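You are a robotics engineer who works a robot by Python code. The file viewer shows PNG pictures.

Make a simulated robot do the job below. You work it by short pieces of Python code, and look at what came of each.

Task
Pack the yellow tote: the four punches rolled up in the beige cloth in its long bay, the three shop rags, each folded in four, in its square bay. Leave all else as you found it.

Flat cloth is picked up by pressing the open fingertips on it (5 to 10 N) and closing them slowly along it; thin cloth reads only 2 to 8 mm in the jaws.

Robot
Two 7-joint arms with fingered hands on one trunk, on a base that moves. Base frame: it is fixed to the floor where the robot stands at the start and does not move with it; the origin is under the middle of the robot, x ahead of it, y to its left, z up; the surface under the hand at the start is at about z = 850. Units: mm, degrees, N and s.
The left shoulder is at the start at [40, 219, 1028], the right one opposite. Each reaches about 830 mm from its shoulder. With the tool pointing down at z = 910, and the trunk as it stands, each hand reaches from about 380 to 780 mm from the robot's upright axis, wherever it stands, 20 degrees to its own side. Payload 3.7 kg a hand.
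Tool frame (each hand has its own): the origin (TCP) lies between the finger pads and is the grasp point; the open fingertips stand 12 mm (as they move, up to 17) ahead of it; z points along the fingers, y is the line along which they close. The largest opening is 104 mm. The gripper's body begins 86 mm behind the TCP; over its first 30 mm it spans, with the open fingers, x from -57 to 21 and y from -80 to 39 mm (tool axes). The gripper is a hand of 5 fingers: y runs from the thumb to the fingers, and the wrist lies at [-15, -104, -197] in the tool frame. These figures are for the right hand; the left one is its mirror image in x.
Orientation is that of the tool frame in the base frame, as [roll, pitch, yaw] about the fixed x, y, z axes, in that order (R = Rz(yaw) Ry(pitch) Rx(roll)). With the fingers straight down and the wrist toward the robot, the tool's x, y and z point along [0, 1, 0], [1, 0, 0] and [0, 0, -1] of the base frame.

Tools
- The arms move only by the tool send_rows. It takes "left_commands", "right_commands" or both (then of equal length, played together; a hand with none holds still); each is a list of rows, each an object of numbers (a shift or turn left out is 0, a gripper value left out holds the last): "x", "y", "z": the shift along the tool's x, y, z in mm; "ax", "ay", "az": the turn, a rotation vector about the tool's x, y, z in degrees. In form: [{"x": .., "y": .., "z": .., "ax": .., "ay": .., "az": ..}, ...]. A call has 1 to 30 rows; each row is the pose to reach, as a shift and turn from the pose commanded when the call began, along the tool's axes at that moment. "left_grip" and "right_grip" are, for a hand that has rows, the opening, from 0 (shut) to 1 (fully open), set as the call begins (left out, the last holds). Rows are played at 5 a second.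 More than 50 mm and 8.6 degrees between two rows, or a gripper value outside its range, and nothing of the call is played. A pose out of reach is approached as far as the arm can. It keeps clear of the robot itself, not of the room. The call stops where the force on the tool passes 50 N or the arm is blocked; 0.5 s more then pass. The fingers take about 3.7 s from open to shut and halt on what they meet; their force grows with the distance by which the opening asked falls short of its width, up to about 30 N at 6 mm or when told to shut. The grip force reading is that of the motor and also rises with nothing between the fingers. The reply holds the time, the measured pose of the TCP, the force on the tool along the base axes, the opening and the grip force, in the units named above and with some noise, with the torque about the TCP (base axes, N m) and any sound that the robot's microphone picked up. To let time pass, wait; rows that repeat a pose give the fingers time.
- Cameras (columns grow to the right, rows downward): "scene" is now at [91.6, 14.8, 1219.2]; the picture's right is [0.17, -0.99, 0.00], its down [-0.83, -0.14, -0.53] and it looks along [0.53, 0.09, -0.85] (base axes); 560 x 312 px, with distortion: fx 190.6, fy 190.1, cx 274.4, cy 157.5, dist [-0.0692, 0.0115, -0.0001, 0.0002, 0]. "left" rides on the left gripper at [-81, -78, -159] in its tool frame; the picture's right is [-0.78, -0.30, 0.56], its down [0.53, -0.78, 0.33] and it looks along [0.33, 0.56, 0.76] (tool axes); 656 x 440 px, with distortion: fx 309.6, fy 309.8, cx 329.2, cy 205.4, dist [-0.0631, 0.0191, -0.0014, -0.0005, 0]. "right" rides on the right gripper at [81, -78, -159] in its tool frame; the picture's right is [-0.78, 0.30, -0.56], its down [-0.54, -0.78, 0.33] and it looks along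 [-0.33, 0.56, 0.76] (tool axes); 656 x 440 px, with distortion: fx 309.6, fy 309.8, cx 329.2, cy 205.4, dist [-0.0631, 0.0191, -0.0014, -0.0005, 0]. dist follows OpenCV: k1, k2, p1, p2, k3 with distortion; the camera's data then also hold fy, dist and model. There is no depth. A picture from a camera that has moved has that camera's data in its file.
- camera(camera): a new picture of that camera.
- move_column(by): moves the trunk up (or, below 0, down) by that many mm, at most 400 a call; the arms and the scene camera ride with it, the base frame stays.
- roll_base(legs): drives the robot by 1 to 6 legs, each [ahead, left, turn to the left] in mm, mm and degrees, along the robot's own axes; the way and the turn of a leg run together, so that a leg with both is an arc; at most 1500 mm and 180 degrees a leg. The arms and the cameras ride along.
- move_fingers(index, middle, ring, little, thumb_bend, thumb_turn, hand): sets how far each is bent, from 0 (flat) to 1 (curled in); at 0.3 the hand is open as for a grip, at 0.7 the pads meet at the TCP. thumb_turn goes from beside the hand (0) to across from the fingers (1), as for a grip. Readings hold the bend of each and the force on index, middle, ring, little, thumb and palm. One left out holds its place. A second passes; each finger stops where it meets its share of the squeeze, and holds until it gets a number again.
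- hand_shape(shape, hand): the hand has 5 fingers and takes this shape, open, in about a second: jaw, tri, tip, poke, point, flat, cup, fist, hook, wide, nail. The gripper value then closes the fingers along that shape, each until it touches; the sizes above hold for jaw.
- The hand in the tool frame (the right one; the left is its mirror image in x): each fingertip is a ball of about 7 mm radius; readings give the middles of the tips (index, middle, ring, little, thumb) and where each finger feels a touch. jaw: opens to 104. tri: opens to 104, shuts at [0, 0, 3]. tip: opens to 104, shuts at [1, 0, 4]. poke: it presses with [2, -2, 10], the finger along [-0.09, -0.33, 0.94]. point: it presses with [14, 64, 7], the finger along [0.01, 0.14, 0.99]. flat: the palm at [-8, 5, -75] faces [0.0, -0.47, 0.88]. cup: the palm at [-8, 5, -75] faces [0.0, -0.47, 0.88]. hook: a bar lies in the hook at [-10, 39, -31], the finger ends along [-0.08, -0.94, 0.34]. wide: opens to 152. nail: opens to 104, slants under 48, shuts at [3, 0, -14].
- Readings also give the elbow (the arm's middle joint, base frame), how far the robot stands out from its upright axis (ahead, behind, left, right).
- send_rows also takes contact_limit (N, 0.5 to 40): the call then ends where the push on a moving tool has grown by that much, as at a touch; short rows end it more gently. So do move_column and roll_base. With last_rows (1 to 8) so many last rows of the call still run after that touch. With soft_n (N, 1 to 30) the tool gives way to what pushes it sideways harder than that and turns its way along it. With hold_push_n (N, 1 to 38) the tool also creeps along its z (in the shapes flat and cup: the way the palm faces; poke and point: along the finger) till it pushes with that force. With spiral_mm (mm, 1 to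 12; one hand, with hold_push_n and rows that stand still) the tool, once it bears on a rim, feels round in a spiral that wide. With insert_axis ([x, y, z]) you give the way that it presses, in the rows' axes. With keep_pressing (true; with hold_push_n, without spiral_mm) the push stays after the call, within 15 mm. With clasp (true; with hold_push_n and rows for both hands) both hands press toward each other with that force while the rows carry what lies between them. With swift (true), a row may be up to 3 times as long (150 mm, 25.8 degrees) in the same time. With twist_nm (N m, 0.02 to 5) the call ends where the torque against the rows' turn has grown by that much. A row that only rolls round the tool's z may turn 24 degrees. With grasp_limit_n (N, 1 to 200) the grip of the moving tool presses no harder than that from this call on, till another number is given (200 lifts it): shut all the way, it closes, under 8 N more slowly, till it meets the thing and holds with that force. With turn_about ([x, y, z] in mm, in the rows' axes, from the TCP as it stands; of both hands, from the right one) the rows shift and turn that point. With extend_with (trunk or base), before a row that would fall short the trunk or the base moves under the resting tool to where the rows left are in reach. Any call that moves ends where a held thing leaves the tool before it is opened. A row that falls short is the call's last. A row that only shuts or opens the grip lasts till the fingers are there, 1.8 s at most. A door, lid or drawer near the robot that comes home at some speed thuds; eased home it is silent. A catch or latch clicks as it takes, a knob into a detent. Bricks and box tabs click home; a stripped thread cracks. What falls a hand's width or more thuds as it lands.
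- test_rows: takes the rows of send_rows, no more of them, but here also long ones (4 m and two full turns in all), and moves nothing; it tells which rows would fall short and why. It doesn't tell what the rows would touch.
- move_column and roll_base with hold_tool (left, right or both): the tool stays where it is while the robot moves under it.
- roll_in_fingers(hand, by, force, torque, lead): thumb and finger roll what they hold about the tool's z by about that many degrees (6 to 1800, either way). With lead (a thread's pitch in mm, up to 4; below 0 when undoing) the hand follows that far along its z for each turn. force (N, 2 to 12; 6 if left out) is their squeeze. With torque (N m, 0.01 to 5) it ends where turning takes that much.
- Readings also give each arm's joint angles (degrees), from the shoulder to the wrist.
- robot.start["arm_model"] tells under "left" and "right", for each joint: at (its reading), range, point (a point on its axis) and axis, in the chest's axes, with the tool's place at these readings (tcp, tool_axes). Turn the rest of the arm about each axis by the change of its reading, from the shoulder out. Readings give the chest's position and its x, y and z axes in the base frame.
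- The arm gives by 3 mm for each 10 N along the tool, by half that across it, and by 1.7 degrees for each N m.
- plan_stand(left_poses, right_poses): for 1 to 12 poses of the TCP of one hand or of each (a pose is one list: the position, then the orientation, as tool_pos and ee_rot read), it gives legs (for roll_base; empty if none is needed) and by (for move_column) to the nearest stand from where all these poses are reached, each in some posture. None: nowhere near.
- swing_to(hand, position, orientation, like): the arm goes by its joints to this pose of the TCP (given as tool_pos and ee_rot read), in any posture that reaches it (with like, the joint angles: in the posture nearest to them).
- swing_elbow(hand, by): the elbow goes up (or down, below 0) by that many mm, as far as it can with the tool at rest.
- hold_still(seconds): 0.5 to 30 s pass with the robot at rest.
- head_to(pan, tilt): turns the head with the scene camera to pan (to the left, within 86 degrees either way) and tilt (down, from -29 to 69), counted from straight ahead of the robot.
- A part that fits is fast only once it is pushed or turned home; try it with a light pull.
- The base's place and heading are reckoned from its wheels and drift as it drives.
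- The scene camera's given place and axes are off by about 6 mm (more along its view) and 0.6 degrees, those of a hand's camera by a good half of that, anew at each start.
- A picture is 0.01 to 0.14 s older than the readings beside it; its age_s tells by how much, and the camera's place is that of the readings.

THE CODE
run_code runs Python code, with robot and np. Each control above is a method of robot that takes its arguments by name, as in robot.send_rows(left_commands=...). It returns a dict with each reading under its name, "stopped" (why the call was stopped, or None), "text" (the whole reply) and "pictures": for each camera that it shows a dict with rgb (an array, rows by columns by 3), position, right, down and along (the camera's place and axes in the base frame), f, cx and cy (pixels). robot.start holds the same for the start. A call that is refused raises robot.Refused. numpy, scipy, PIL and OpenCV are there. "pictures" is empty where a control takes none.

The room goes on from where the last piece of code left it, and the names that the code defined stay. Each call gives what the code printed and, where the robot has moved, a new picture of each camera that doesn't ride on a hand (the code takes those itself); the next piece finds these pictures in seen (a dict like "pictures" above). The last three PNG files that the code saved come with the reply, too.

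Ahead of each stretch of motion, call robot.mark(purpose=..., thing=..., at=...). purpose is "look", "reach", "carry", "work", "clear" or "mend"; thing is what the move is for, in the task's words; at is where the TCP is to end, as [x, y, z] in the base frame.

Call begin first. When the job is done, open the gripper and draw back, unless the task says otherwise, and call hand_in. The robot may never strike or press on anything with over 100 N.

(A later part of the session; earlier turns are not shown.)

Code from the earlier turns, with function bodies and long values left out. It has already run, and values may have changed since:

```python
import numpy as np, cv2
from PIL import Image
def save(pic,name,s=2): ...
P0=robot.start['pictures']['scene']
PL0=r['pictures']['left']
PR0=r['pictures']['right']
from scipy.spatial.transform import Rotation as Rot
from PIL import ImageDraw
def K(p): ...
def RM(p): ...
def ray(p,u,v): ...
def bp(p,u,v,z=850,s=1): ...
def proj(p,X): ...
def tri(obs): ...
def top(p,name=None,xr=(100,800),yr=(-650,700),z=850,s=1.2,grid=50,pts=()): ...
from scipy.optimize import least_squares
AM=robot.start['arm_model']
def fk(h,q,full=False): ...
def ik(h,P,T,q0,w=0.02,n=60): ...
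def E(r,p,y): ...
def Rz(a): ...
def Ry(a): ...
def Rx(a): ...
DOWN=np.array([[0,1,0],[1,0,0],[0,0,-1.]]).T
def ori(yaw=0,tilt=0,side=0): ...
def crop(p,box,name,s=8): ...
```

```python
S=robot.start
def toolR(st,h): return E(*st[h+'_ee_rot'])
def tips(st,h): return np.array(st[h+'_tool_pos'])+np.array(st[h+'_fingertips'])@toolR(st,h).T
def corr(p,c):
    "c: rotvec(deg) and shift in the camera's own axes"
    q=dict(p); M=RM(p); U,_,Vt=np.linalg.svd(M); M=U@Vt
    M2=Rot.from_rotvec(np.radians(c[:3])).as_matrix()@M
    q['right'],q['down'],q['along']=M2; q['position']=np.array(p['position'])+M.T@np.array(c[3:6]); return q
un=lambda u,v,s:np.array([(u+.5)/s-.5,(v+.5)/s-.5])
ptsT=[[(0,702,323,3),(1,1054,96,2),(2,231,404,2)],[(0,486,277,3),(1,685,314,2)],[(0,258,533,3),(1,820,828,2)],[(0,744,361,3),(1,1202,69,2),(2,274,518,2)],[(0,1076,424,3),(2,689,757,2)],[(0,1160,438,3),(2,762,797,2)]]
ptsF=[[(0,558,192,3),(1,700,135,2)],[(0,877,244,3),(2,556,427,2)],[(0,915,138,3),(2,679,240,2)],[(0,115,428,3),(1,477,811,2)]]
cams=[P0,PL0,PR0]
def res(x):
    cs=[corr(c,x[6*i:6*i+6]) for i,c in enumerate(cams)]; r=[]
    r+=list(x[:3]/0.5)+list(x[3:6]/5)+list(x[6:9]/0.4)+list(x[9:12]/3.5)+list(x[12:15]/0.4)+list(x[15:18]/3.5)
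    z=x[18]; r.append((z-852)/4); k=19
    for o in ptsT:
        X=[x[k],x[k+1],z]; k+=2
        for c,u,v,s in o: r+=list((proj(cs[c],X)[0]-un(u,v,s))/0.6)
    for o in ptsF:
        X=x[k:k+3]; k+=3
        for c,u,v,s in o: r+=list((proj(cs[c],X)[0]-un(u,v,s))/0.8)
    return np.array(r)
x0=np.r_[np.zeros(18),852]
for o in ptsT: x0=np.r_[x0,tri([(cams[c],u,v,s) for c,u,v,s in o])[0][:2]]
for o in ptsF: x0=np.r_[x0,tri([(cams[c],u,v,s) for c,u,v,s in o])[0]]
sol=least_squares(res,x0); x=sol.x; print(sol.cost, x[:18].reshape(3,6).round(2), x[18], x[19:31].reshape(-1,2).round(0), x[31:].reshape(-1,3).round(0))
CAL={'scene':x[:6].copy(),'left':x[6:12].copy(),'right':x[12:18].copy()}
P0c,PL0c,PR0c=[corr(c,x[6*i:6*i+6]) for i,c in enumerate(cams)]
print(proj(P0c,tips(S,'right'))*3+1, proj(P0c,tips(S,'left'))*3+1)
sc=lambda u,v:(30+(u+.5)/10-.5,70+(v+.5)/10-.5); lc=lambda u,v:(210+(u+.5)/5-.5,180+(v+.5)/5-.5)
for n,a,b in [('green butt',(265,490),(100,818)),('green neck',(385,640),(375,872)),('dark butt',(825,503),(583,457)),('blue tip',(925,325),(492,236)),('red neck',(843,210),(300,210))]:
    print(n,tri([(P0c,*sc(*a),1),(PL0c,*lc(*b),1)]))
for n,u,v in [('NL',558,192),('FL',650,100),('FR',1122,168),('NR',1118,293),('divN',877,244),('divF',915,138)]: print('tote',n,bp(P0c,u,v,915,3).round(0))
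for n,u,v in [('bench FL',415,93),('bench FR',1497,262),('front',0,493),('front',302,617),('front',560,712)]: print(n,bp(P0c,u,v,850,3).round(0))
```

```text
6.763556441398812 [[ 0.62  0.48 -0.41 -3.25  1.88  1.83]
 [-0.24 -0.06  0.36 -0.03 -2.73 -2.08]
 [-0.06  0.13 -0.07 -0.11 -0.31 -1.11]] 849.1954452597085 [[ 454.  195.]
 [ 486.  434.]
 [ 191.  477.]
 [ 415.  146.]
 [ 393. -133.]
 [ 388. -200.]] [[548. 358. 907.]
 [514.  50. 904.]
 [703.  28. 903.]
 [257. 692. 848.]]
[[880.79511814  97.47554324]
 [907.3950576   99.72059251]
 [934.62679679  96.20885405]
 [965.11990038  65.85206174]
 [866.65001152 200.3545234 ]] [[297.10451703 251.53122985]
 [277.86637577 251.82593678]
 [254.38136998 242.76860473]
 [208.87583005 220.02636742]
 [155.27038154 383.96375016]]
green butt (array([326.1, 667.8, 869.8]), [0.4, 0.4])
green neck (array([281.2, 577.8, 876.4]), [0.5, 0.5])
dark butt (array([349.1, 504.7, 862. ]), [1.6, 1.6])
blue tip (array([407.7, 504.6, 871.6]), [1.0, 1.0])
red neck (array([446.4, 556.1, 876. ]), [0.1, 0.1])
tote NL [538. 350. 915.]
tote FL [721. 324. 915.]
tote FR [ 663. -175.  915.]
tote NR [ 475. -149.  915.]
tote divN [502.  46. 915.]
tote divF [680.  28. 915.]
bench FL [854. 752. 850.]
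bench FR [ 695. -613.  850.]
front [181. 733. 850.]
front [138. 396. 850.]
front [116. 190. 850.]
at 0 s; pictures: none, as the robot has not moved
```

```python
from scipy.interpolate import CubicSpline, PchipInterpolator
from scipy.spatial.transform import Slerp
HB=-6.7
def B(u,v,z): return Rz(HB)@np.array([u,v,z],float)
def UB(p): return (np.asarray(p,float)@Rz(HB)).round(1)
def O(yaw=0,tilt=0,side=0): return ori(yaw+HB,tilt,side)
ST=dict(robot.start)
def upd(r,show=True,hands=('left','right')):
    ST.update({k:v for k,v in r.items() if k!='pictures'})
    if show:
        print('t',r.get('t'),'stopped:',r.get('stopped'))
        for h in hands:
            if h+'_tool_pos' in r:
                print(' ',h,'uvz',UB(r[h+'_tool_pos']),'rot',r[h+'_ee_rot'],'F',r[h+'_contact_force'],'open',r[h+'_opening'],'gf',r[h+'_grip_force'],'ff',r.get(h+'_finger forces'))
    return r
def pose(h): return np.array(ST[h+'_tool_pos'],float),toolR(ST,h)
def cam(c):
    r=robot.camera(camera=c); return corr(r['pictures'][c],CAL[c])
def topb(p,name=None,ur=(60,760),vr=(-560,760),z=850,s=1.2,grid=50,pts=()):
    q=dict(p)
    for k in ('position','right','down','along'): q[k]=np.array(p[k])@Rz(HB)
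    return top(q,name,ur,vr,z,s,grid,pts)
def bpb(p,u,v,z=850,s=1): return UB(bp(p,u,v,z,s))
def path(h,wps,N=400):
    P,R=pose(h); Ps=[P]+[np.array(w[0],float) for w in wps]; Rs=[R]
    for w in wps: Rs.append(Rs[-1] if w[1] is None else w[1])
    Ps=np.array(Ps); rv=np.array([Rot.from_matrix(a@R.T).as_rotvec() for a in Rs])
    d=np.sqrt(np.linalg.norm(np.diff(Ps,axis=0),axis=1)**2+(150*np.linalg.norm(np.diff(rv,axis=0),axis=1))**2)+1e-3
    s=np.r_[0,np.cumsum(d)]; s/=s[-1]
    fP=PchipInterpolator(s,Ps@Rz(HB)); fR=PchipInterpolator(s,rv)
    return lambda t:(Rz(HB)@fP(t),Rot.from_rotvec(fR(t)).as_matrix()@R)
def ease(t,a=0.25):
    v=1/(1-a); return np.where(t<a,v*t*t/(2*a),np.where(t>1-a,1-v*(1-t)**2/(2*a),v*(t-a/2)))
def torows(h,poses,base=None):
    P,R=base or pose(h); out=[]
    for p,r in poses:
        d=R.T@(p-P); a=np.degrees(Rot.from_matrix(R.T@r).as_rotvec())
        out.append({k:round(float(x),2) for k,x in zip(('x','y','z','ax','ay','az'),np.r_[d,a])})
    return out
def plan(left=None,right=None,step=40,astep=7.5,nmin=2,n=None,a=0.25):
    fs={h:path(h,w) for h,w in (('left',left),('right',right)) if w is not None}
    for m in ([n] if n else range(nmin,120)):
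        ts=ease(np.arange(m+1)/m,a); ok=True; out={}
        for h,f in fs.items():
            ps=[f(t) for t in ts]; out[h]=ps[1:]
            for (p,r),(p2,r2) in zip(ps,ps[1:]):
                if np.linalg.norm(p-p2)>step or np.degrees(Rot.from_matrix(r.T@r2).magnitude())>astep: ok=False
        if ok or n: return out
def play(pl,lg=None,rg=None,hold=0,show=True,**kw):
    pl={h:p+[p[-1]]*hold for h,p in pl.items()}
    n=len(next(iter(pl.values()))); base={h:None for h in pl}; k=int(np.ceil(n/30)); cuts=np.linspace(0,n,k+1).round().astype(int)
    for i,j in zip(cuts,cuts[1:]):
        a={h+'_commands':torows(h,p[i:j],base[h]) for h,p in pl.items()}
        if i==0:
            if lg is not None: a['left_grip']=float(lg)
            if rg is not None: a['right_grip']=float(rg)
        r=robot.send_rows(**a,**kw); upd(r,show and (j==n or bool(r['stopped'])),tuple(pl))
        if r['stopped']: break
        base={h:p[j-1] for h,p in pl.items()}
    return r
def go(left=None,right=None,lg=None,rg=None,step=40,astep=7.5,nmin=2,n=None,hold=0,show=True,a=0.25,**kw):
    return play(plan(left,right,step,astep,nmin,n,a),lg,rg,hold,show,**kw)
def test(left=None,right=None):
    pl=plan(left,right,step=60,astep=12)
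    r=robot.test_rows(**{h+'_commands':torows(h,p[:30]) for h,p in pl.items()}); print(r['text']); return r
def mark(p,t,at): robot.mark(purpose=p,thing=t,at=[round(float(x),1) for x in at])
def drive(u,v,hd=HB,**kw):
    x,y,a=ST['robot x, y, heading']; d=B(u,v,0)-np.array([x,y,0]); d=Rz(-(a+hd)/2)@d
    r=upd(robot.roll_base(legs=[[float(d[0]),float(d[1]),float(hd-a)]],**kw)); print('base',UB(r['robot x, y, heading'][:2]+[0]),r['robot x, y, heading'][2]); return r
mark('reach','punches',B(215,600,960))
r=drive(-250,290); print(r['text'])
r=upd(robot.move_column(by=90))
```

```text
t 3.0 stopped: None
  left uvz [ 40.1 718.7 994.9] rot [-180.0, 0.0, 82.4] F [0.2, 0.2, 0.2] open 103.6 gf 0.0 ff [0.0, 0.1, 0.0, 0.0, 0.0, 0.1]
  right uvz [ 177.7  332.4 1043.8] rot [-179.7, 0.4, 82.5] F [0.0, -0.2, 0.2] open 103.6 gf 0.2 ff [0.0, 0.0, 0.1, 0.0, 0.0, 0.0]
base [-245.3  292.4    0. ] -7.0
t: 3.0
left_tool_pos: [123.7, 709.1, 994.9]
left_ee_rot: [-180.0, 0.0, 82.4]
left_contact_force: [0.2, 0.2, 0.2]
left_moment: [-0.01, 0.05, -0.02]
left_opening: 103.6
left_grip_force: 0.0
left_shape: jaw
left_bend: [0.3, 0.3, 0.3, 0.3, 0.3, 0.97]
left_finger forces: [0.0, 0.1, 0.0, 0.0, 0.0, 0.1]
left_fingertips: [[-6.8, 58.2, 2.4], [11.7, 58.6, 4.5], [28.8, 60.4, -0.1], [43.6, 56.6, -19.4], [0.4, -59.9, 2.3]]
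left_joint angles: [-49.7, 74.7, 98.0, 126.7, 96.2, -99.4, 21.6]
left_elbow: [-155.0, 846.9, 987.9]
right_tool_pos: [215.3, 309.4, 1043.8]
right_ee_rot: [-179.7, 0.4, 82.5]
right_contact_force: [0.0, -0.2, 0.2]
right_moment: [0.01, 0.01, 0.0]
right_opening: 103.6
right_grip_force: 0.2
right_shape: jaw
right_bend: [0.3, 0.3, 0.3, 0.3, 0.3, 0.97]
right_finger forces: [0.0, 0.0, 0.1, 0.0, 0.0, 0.0]
right_fingertips: [[6.3, 57.9, 3.0], [-10.7, 59.2, 3.7], [-27.6, 58.4, -0.1], [-43.3, 56.5, -19.7], [0.0, -59.3, 2.4]]
right_joint angles: [118.2, 10.8, -79.6, 98.0, -97.2, 100.2, -94.1]
right_elbow: [70.1, 23.0, 1180.3]
trunk travel left (down, up): [-265.0, 207.0]
robot x, y, heading: [-209.5, 319.0, -7.0]
stands out: [500.0, 410.0, 600.0, 310.0]
chest position: [-210.2, 321.9, 1026.9]
chest axes: [[0.9921, -0.1258, -0.0003], [0.1258, 0.9921, -0.0021], [0.0005, 0.002, 1.0]]
head pan, tilt: [9.8, 57.8]
t 4.7 stopped: None
  left uvz [  40.4  719.2 1084.4] rot [-180.0, 0.0, 82.4] F [0.0, 0.1, 0.0] open 103.6 gf 0.0 ff [0.0, 0.1, 0.0, 0.0, 0.0, 0.0]
  right uvz [ 178.2  332.8 1133.1] rot [-179.6, 0.3, 82.5] F [-0.1, -0.2, 0.1] open 103.6 gf 0.1 ff [0.1, 0.1, 0.0, 0.1, 0.0, 0.0]
at 5 s; pictures: scene
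```

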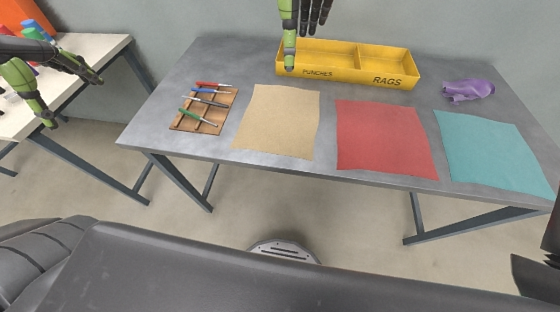

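```python
P1=corr(seen['scene'],CAL['scene']); PL1=cam('left'); PR1=cam('right')
topb(P1,'t0.png',vr=(-560,760)); save(PL1,'l.png'); save(PR1,'r.png')
```

```text
at 5 s; pictures: t0.png, l.png, r.png
```

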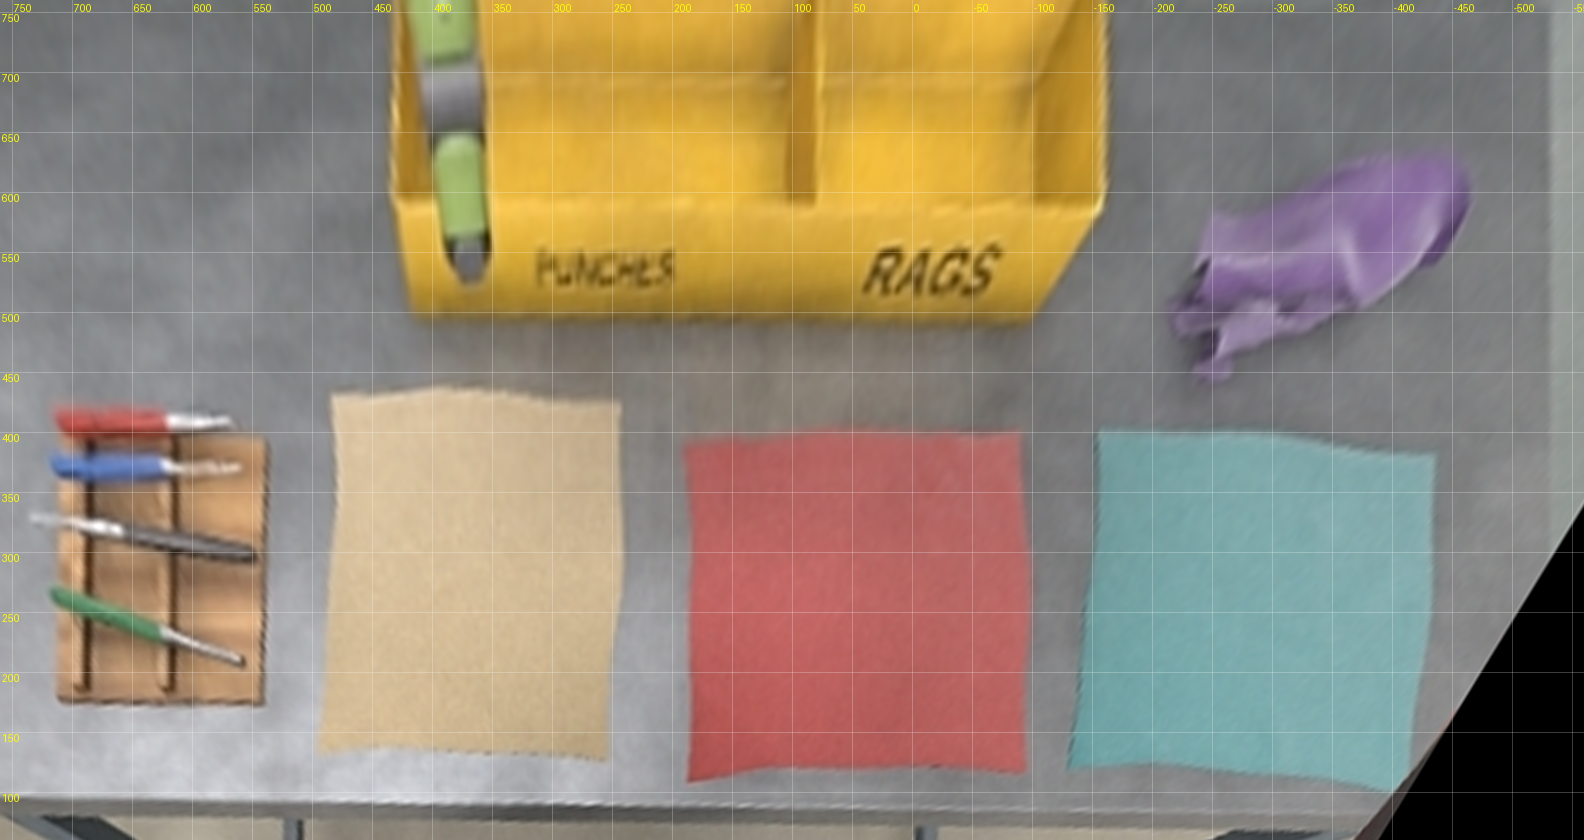

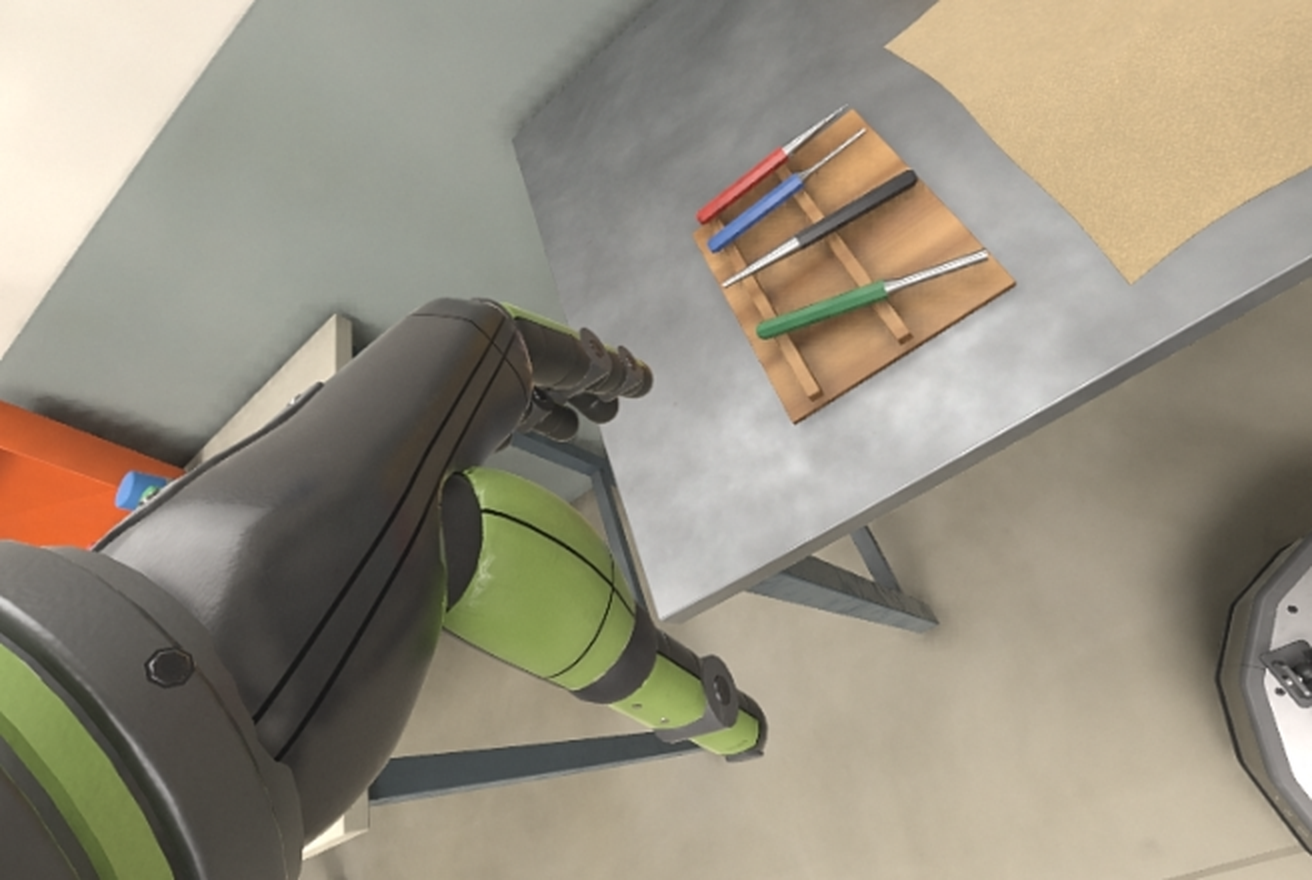

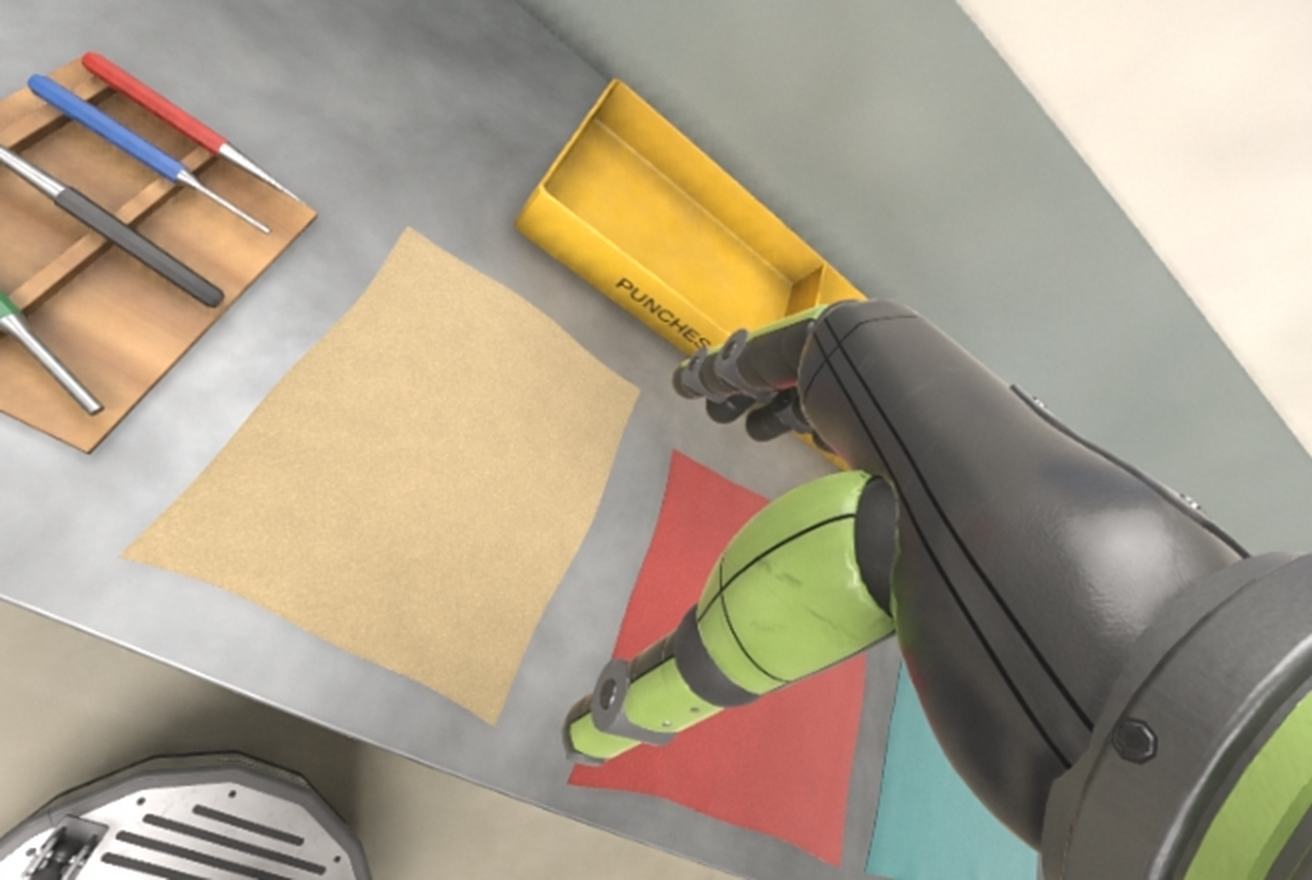

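```python
def tb(*o):
    X,e=tri(o); return UB(X),e
M={'red butt':((700,219),(86,57)),'red neck':((785,152),(222,149)),'red tip':((847,106),(304,203)),
'blue butt':((711,248),(31,79)),'blue neck':((801,179),(183,175)),'blue tip':((864,130),(269,232)),
'dark butt':((915,175),(220,301)),'dark neck':((798,241),(60,193)),
'green neck':((886,288),(8,317)),'green tip':((987,256),(97,409)),
'board NR':((1016,286),(90,452)),'beige FL':((885,47),(409,226)),'beige NL':((1131,284),(121,556))}
for k,(a,b) in M.items(): print(k,tb((PL1,*a,2),(PR1,*b,2)))
print('green butt',bpb(PL1,758,332,873,2),'dark tip',bpb(PL1,724,286,878,2))
for a in [(640,391),(496,725),(673,449),(568,783),(840,867),(866,873)]: print(bpb(PR1,*a,850,2))
topb(PL1,'t1.png',ur=(150,420),vr=(480,740),z=873,s=4,grid=20); topb(PR1,'t2.png',ur=(150,420),vr=(480,740),z=873,s=4,grid=20)
```

```text
red butt (array([377.9, 690.6, 876.9]), [0.4, 0.4])
red neck (array([377.6, 602.8, 876. ]), [0.7, 0.7])
red tip (array([379.4, 544.2, 872.4]), [0.1, 0.1])
blue butt (array([342.8, 695.1, 876. ]), [0.0, 0.0])
blue neck (array([344.8, 606.2, 873.3]), [0.0, 0.0])
blue tip (array([344.7, 547.4, 872.6]), [0.8, 0.8])
dark butt (array([286.9, 541.9, 862.6]), [0.0, 0.0])
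dark neck (array([286.4, 635.5, 881.3]), [0.2, 0.2])
green neck (array([212.3, 606.6, 874. ]), [0.2, 0.2])
green tip (array([191.3, 546.7, 870.3]), [0.3, 0.3])
board NR (array([173.7, 541.1, 848.2]), [0.1, 0.1])
beige FL (array([431.7, 484.6, 850.8]), [0.4, 0.4])
beige NL (array([132.3, 494.8, 849.3]), [0.6, 0.6])
green butt [245.1 696.3 873. ] dark tip [298.1 700.9 878. ]
[425.3 243.9 850. ]
[126.8 251.6 850. ]
[391.5 192.  850. ]
[109.6 185.6 850. ]
[118.9 -97.2 850. ]
[ 121.4 -132.   850. ]
at 5 s; pictures: t1.png, t2.png
```

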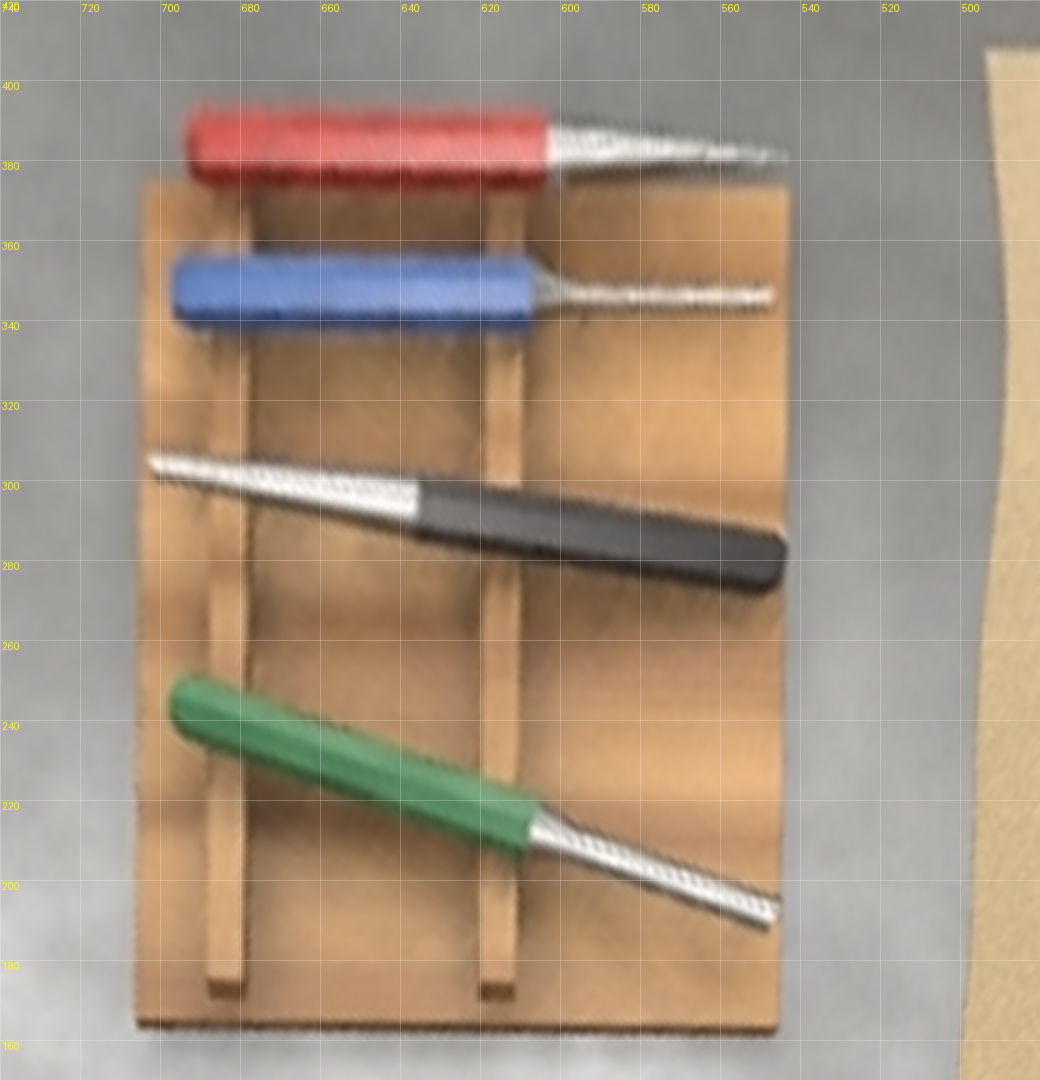

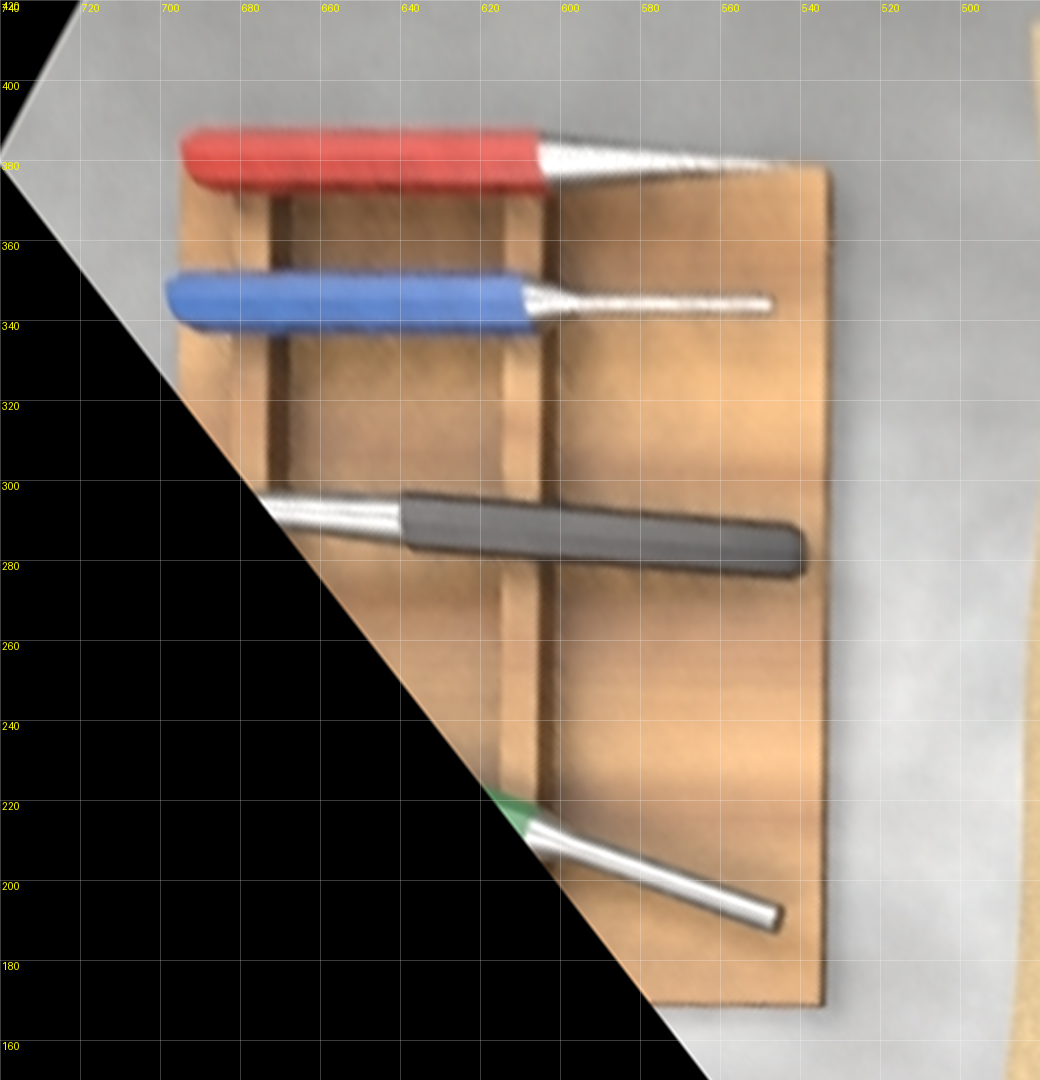

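```python
G=lambda mm: float(np.clip(mm/104,0,1))
g_green=np.array([224.5,641,877.5]); yg=-19.6
Lw=[(B(190,650,975),O(-14)),(B(g_green[0],g_green[1],915),O(yg))]
Rw=[(B(165,190,1080),O(10)),(B(150,120,990),O(20))]
test(Lw,Rw)
mark('reach','green punch',B(*g_green))
r=upd(robot.hand_shape(shape='tri',hand='left'),hands=('left',)); print(r['left_fingertips'])
r=go(Lw,Rw,lg=G(30),rg=G(45),step=30)
print(r['left_fingertips'],r['left_joint angles'],r['right_joint angles'])
PL2=cam('left'); save(PL2,'l.png'); topb(PL2,'t1.png',ur=(150,420),vr=(480,740),z=875,s=4,grid=20)
```

```text
every row is in reach
left fingertips at the last pose, as now bent (base frame): [[346.0, 578.0, 913.0], [355.0, 593.0, 912.0], [363.0, 608.0, 916.0], [367.0, 623.0, 935.0], [244.0, 635.0, 914.0]]
right fingertips at the last pose, as now bent (base frame): [[218.0, 120.0, 988.0], [222.0, 103.0, 987.0], [226.0, 87.0, 991.0], [228.0, 72.0, 1010.0], [105.0, 87.0, 989.0]]
t 5.6 stopped: None
  left uvz [  40.3  719.1 1084.8] rot [-180.0, 0.0, 82.4] F [0.0, 0.0, 0.0] open 101.9 gf 0.2 ff [0.0, 0.1, 0.1, 0.1, 0.1, 0.1]
[[-8.6, 57.6, 3.0], [9.2, 59.2, 3.7], [25.3, -7.5, -50.7], [35.8, -9.1, -54.4], [0.4, -59.9, 2.3]]
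t 9.3 stopped: None
  left uvz [224.  639.9 916.3] rot [-179.9, -0.1, 63.6] F [0.0, 0.1, 0.1] open 29.1 gf 0.0 ff [0.0, 0.0, 0.0, 0.0, 0.0, 0.0]
  right uvz [150.5 119.2 990.1] rot [-180.0, -0.1, 103.0] F [-0.2, -0.2, 0.4] open 45.4 gf 0.0 ff [0.0, 0.1, 0.1, 0.0, 0.0, 0.0]
[[-9.8, 22.2, 4.5], [9.4, 22.4, 4.4], [24.5, -7.2, -54.7], [36.1, -7.6, -60.8], [-0.3, -23.2, 2.7]] [-48.6, 102.8, 42.2, 111.2, 86.0, -44.3, 15.3] [99.9, 62.8, -84.4, 134.4, -106.2, 74.4, -125.3]
at 9 s; pictures: scene, l.png, t1.png
```

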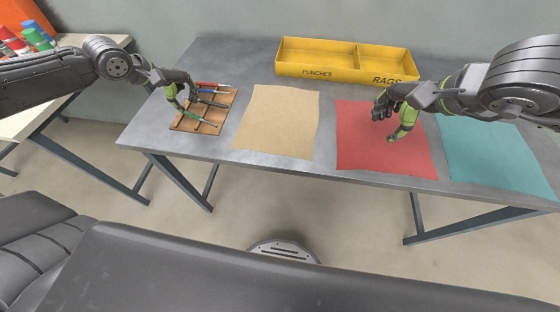

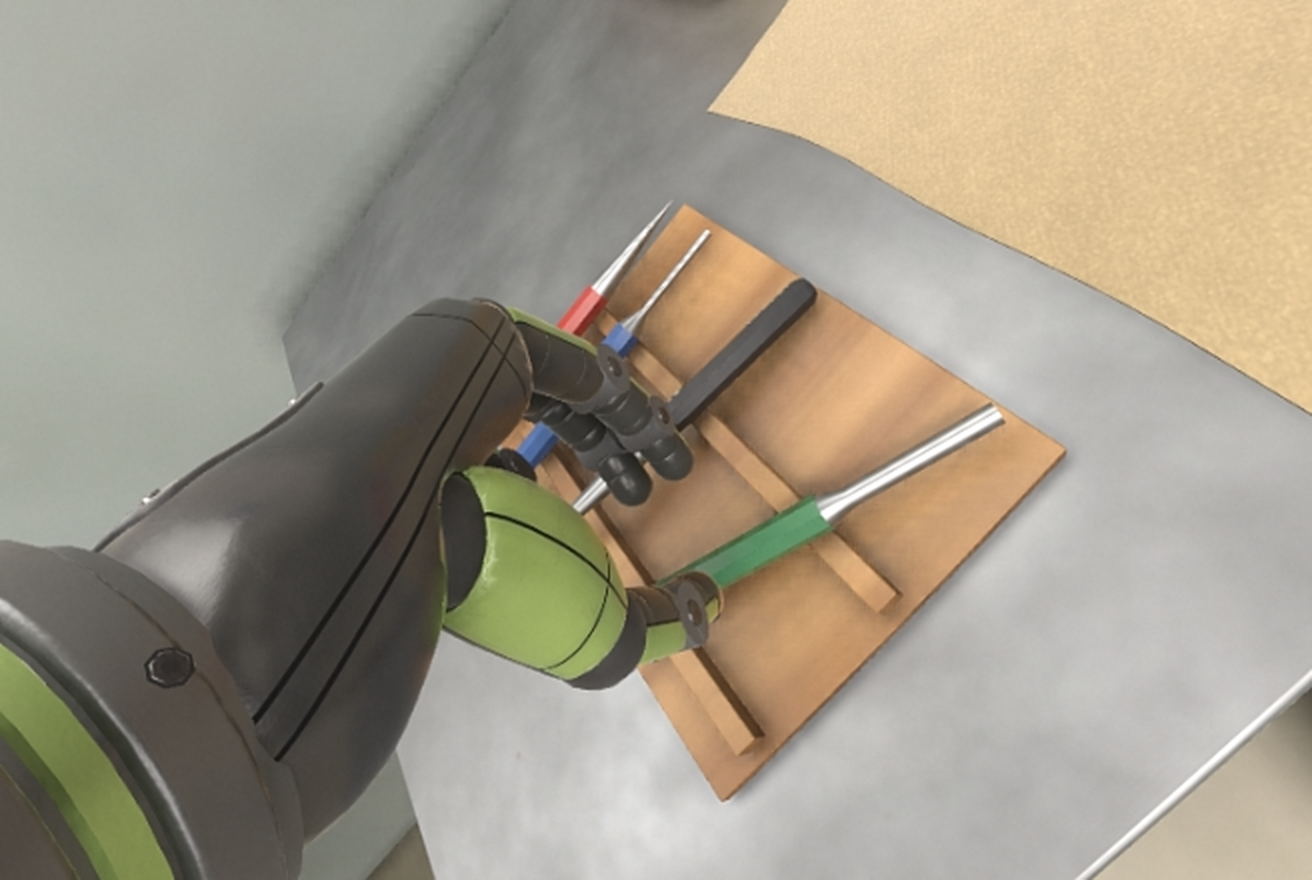

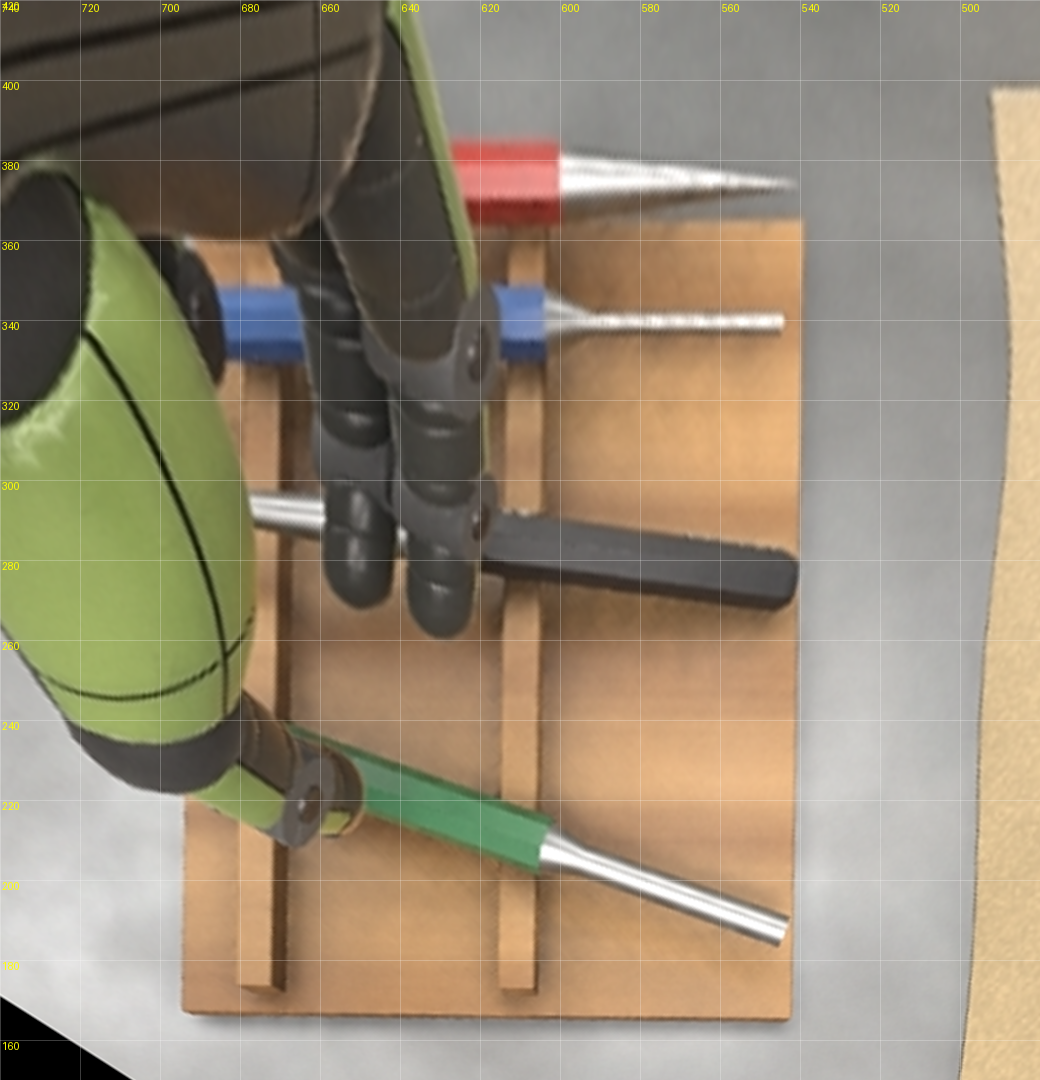

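```python
N={'green neck':(823,512),'green tip':(998,413),'blue tip':(708,232),'blue neck':(627,329),'dark butt':(808,284),'red neck':(597,292),'red tip':(672,201),'board NR':(1067,453),'beige FL':(708,110)}
for k,a in N.items(): print(k,tb((PL2,*a,2),(PL1,*M[k][0],2)),tb((PL2,*a,2),(PR1,*M[k][1],2)))
print(proj(PL2,tips(ST,'left'))*2+.5)
crop(PL2,(280,90,520,340),'a.png',5)
```

```text
green neck (array([208.3, 605.2, 877.5]), [1.9, 1.9]) (array([209.8, 604.6, 876.3]), [2.2, 2.2])
green tip (array([185.6, 547. , 879.2]), [1.7, 1.7]) (array([188.5, 544.7, 875.8]), [1.9, 1.9])
blue tip (array([458. , 521.7, 763.5]), [0.0, 0.0]) (array([341.9, 545.4, 873.8]), [1.4, 1.4])
blue neck (array([361.2, 605. , 856.5]), [0.7, 0.7]) (array([343.5, 604.7, 873.6]), [1.5, 1.5])
dark butt (array([272.5, 544.2, 879.3]), [1.8, 1.8]) (array([284. , 540. , 865.8]), [1.6, 1.6])
red neck (array([404.4, 601.2, 852.1]), [0.7, 0.7]) (array([376. , 601. , 875.6]), [1.4, 1.4])
red tip (array([423.5, 533.3, 833.8]), [1.3, 1.3]) (array([376.3, 542.1, 874.5]), [1.8, 1.8])
board NR (array([167.7, 541.8, 859.3]), [1.8, 1.8]) (array([170.6, 539. , 854.7]), [2.0, 2.0])
beige FL (array([423.9, 484.9, 856.3]), [2.5, 2.5]) (array([426.9, 482.6, 854.3]), [1.7, 1.7])
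[[674.37813546 466.14271389]
 [629.76884029 493.74538009]
 [477.334357   566.19621913]
 [427.97964704 584.0356785 ]
 [692.65023037 607.35315432]]
at 9 s; pictures: a.png
```

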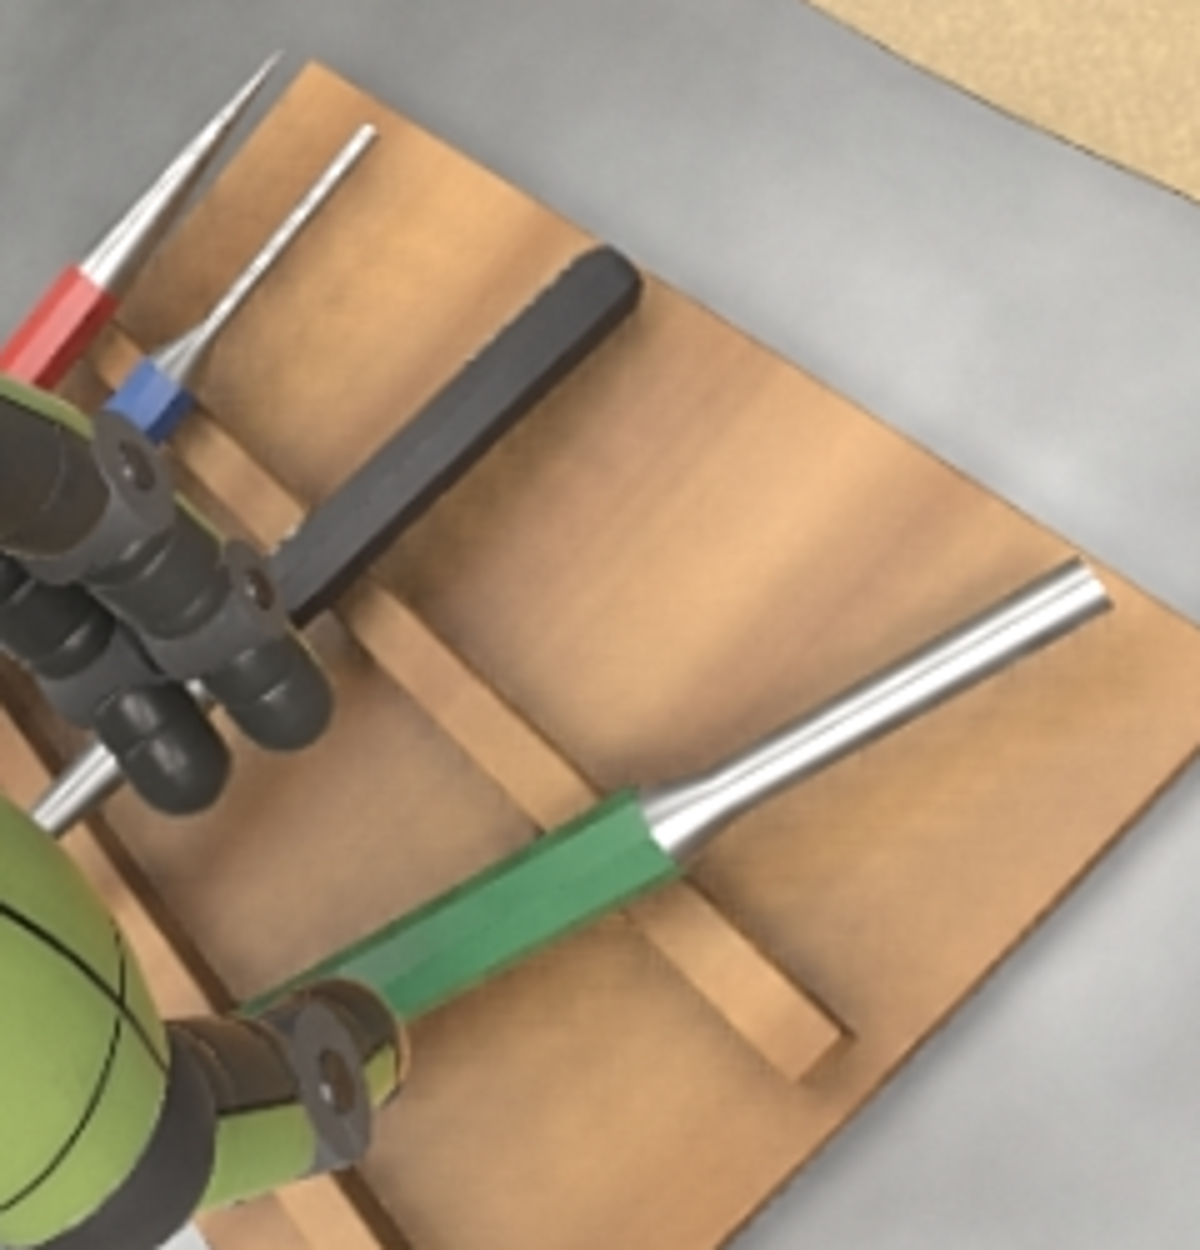

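```python
def grip(h,g,n=1,**kw):
    hs=(h,) if isinstance(h,str) else h
    a={}
    for k in hs: a[k+'_commands']=[{'x':0}]*n; a[k+'_grip']=float(g)
    return upd(robot.send_rows(**a,**kw),hands=hs)
g=np.array([221.5,639,877])
mark('reach','green punch',B(*g))
r=go([(B(*g),O(yg))],step=15)
r=grip('left',0,grasp_limit_n=15); print(r['text'])
mark('carry','green punch',B(184,390,862))
r=go([(B(g[0]-2,g[1]-12,915),O(yg+1))],step=15)
p=cam('left'); save(p,'l.png'); print(r['left_fingertips'])
```

```text
t 10.6 stopped: None
  left uvz [221.2 639.1 876.9] rot [180.0, 0.1, 63.6] F [0.2, 0.1, -0.1] open 29.1 gf 0.0 ff [0.0, 0.0, 0.1, 0.1, 0.0, 0.1]
t 12.3 stopped: None
  left uvz [221.9 638.  880.3] rot [179.8, 0.0, 63.7] F [-0.4, 1.0, 6.7] open 5.3 gf 4.9 ff [6.3, 2.9, 0.0, 0.0, 10.7, 0.0]
t: 12.3
left_tool_pos: [294.8, 607.8, 880.3]
left_ee_rot: [179.8, 0.0, 63.7]
left_contact_force: [-0.4, 1.0, 6.7]
left_mean force: [0.05, 0.16, 1.88]
left_moment: [-0.02, 0.02, 0.04]
left_opening: 5.3
left_grip_force: 4.9
left_shape: tri
left_bend: [0.7, 0.7, 0.98, 0.99, 0.66, 1.0]
left_finger forces: [6.3, 2.9, 0.0, 0.0, 10.7, 0.0]
left_fingertips: [[-8.5, 6.5, 4.5], [9.1, 7.2, 3.8], [25.8, -7.0, -60.0], [36.0, -7.3, -65.7], [-0.5, -9.9, 2.1]]
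left_touch: [[-8.8, 1.9, 7.5], [5.9, 3.6, 9.1], -, -, [-0.3, -6.0, 6.1]]
left_joint angles: [-50.4, 104.4, 36.3, 111.2, 81.6, -36.8, 18.7]
left_elbow: [-26.0, 824.0, 1162.9]
right_tool_pos: [162.5, 101.0, 990.3]
right_ee_rot: [-180.0, -0.1, 103.0]
right_contact_force: [0.0, 0.0, 0.4]
right_mean force: [-0.11, -0.15, 0.37]
right_moment: [-0.02, 0.02, 0.0]
right_opening: 45.4
right_grip_force: 0.1
right_shape: jaw
right_bend: [0.53, 0.53, 0.52, 0.53, 0.52, 1.0]
right_finger forces: [0.1, 0.1, 0.0, 0.0, 0.0, 0.0]
right_fingertips: [[5.5, 28.9, 4.2], [-11.1, 29.2, 3.7], [-27.0, 30.8, -0.2], [-43.5, 31.6, -12.2], [0.5, -29.8, 2.6]]
right_joint angles: [99.8, 62.8, -84.4, 134.4, -106.3, 74.4, -125.3]
right_elbow: [-74.9, -192.9, 1148.0]
left joints allow a turn about the tool's z of: [120.0, -150.0]
trunk travel left (down, up): [-355.0, 117.0]
robot x, y, heading: [-209.5, 319.0, -7.0]
stands out: [520.0, 370.0, 590.0, 550.0]
chest position: [-210.5, 319.9, 1117.7]
chest axes: [[0.9921, -0.1257, -0.0003], [0.1257, 0.9921, -0.0002], [0.0003, 0.0002, 1.0]]
head pan, tilt: [9.8, 57.8]
t 13.4 stopped: stopped in row 4 (left hand): the held thing left the tool; the commanded pose is now the measured one
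  left uvz [219.6 628.3 909.3] rot [-180.0, 0.2, 64.6] F [0.0, 0.1, -0.1] open 0.0 gf 9.0 ff [0.0, 0.0, 0.1, 0.1, 0.1, 0.0]
[[-9.2, 2.9, 4.2], [8.9, 4.0, 4.1], [24.5, -7.2, -56.2], [36.6, -8.2, -61.9], [0.1, -7.5, 3.3]]
at 13 s; pictures: scene, l.png
```

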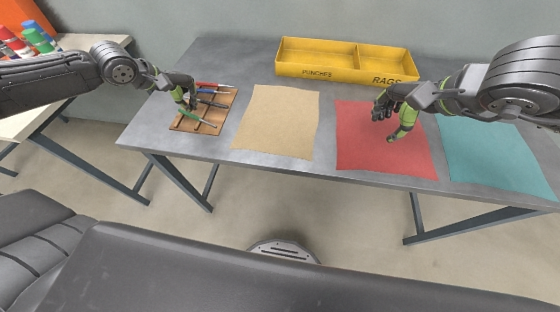

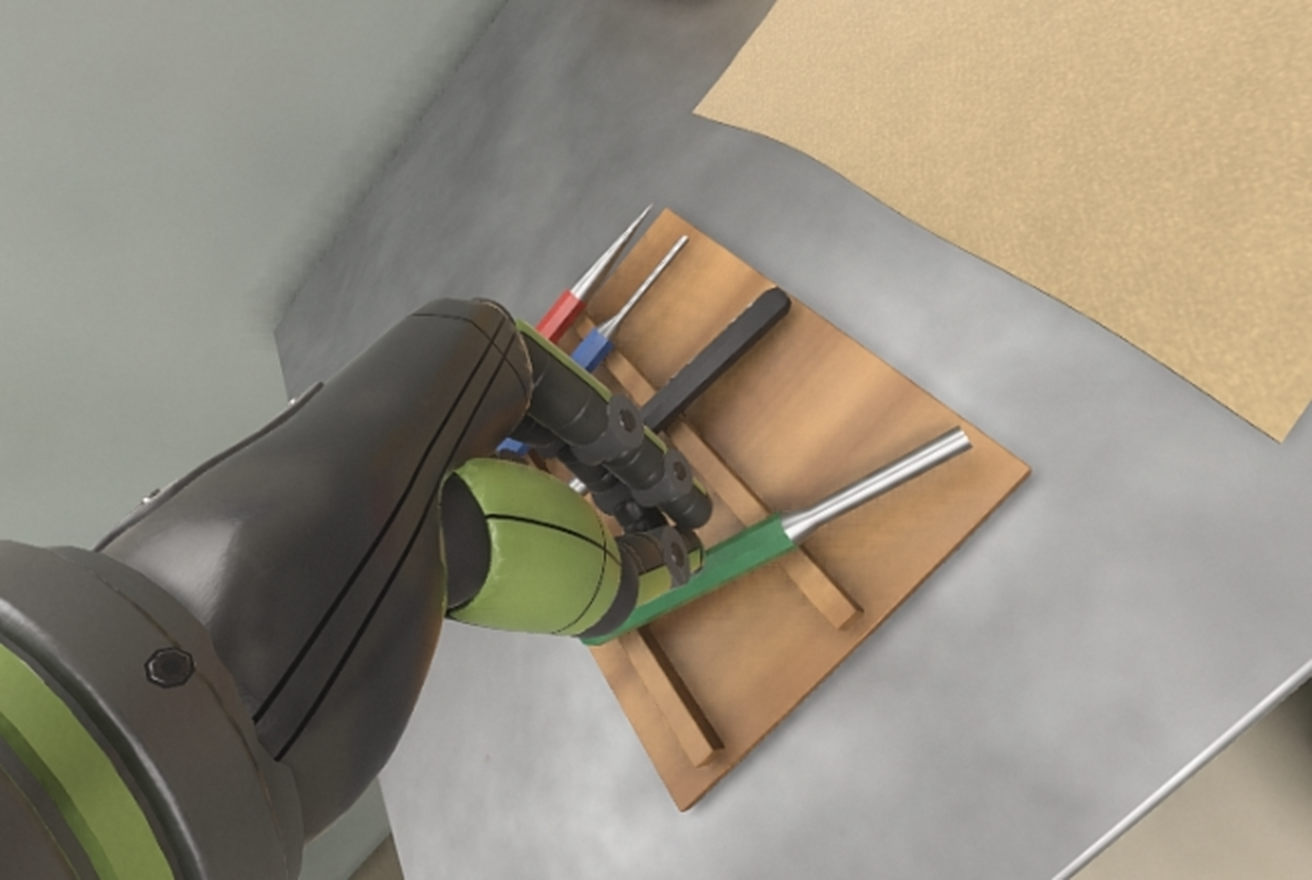

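```python
for z in (868,872,876): print(z,bpb(p,790,528,z,2),bpb(p,966,437,z,2),bpb(PL2,823,512,z,2),bpb(PL2,998,413,z,2))
g=np.array([225,641,869])
mark('mend','green punch',B(*g))
r=go([(B(g[0],g[1]-2,897),O(yg))],lg=G(30),n=5)
r=go([(B(*g),O(yg))],step=8,contact_limit=5)
p=cam('left'); save(p,'l.png')
```

```text
868 [209.3 603.8 868. ] [186.6 543.5 868. ] [211.  604.4 868. ] [189.  542.9 868. ]
872 [207.5 603.2 872. ] [185.3 544.1 872. ] [209.3 604.1 872. ] [187.8 543.7 872. ]
876 [205.8 602.6 876. ] [184.  544.7 876. ] [207.7 603.8 876. ] [186.5 544.6 876. ]
t 14.8 stopped: None
  left uvz [225.2 639.1 896.4] rot [-179.6, -0.1, 63.7] F [-0.1, -0.1, 0.2] open 28.0 gf 0.1 ff [0.1, 0.0, 0.0, 0.0, 0.0, 0.0]
t 16.4 stopped: None
  left uvz [224.8 640.3 869.9] rot [179.6, 0.2, 63.7] F [-0.1, 0.6, 0.8] open 28.0 gf 0.1 ff [0.8, 0.0, 0.0, 0.0, 0.0, 0.1]
at 16 s; pictures: scene, l.png
```

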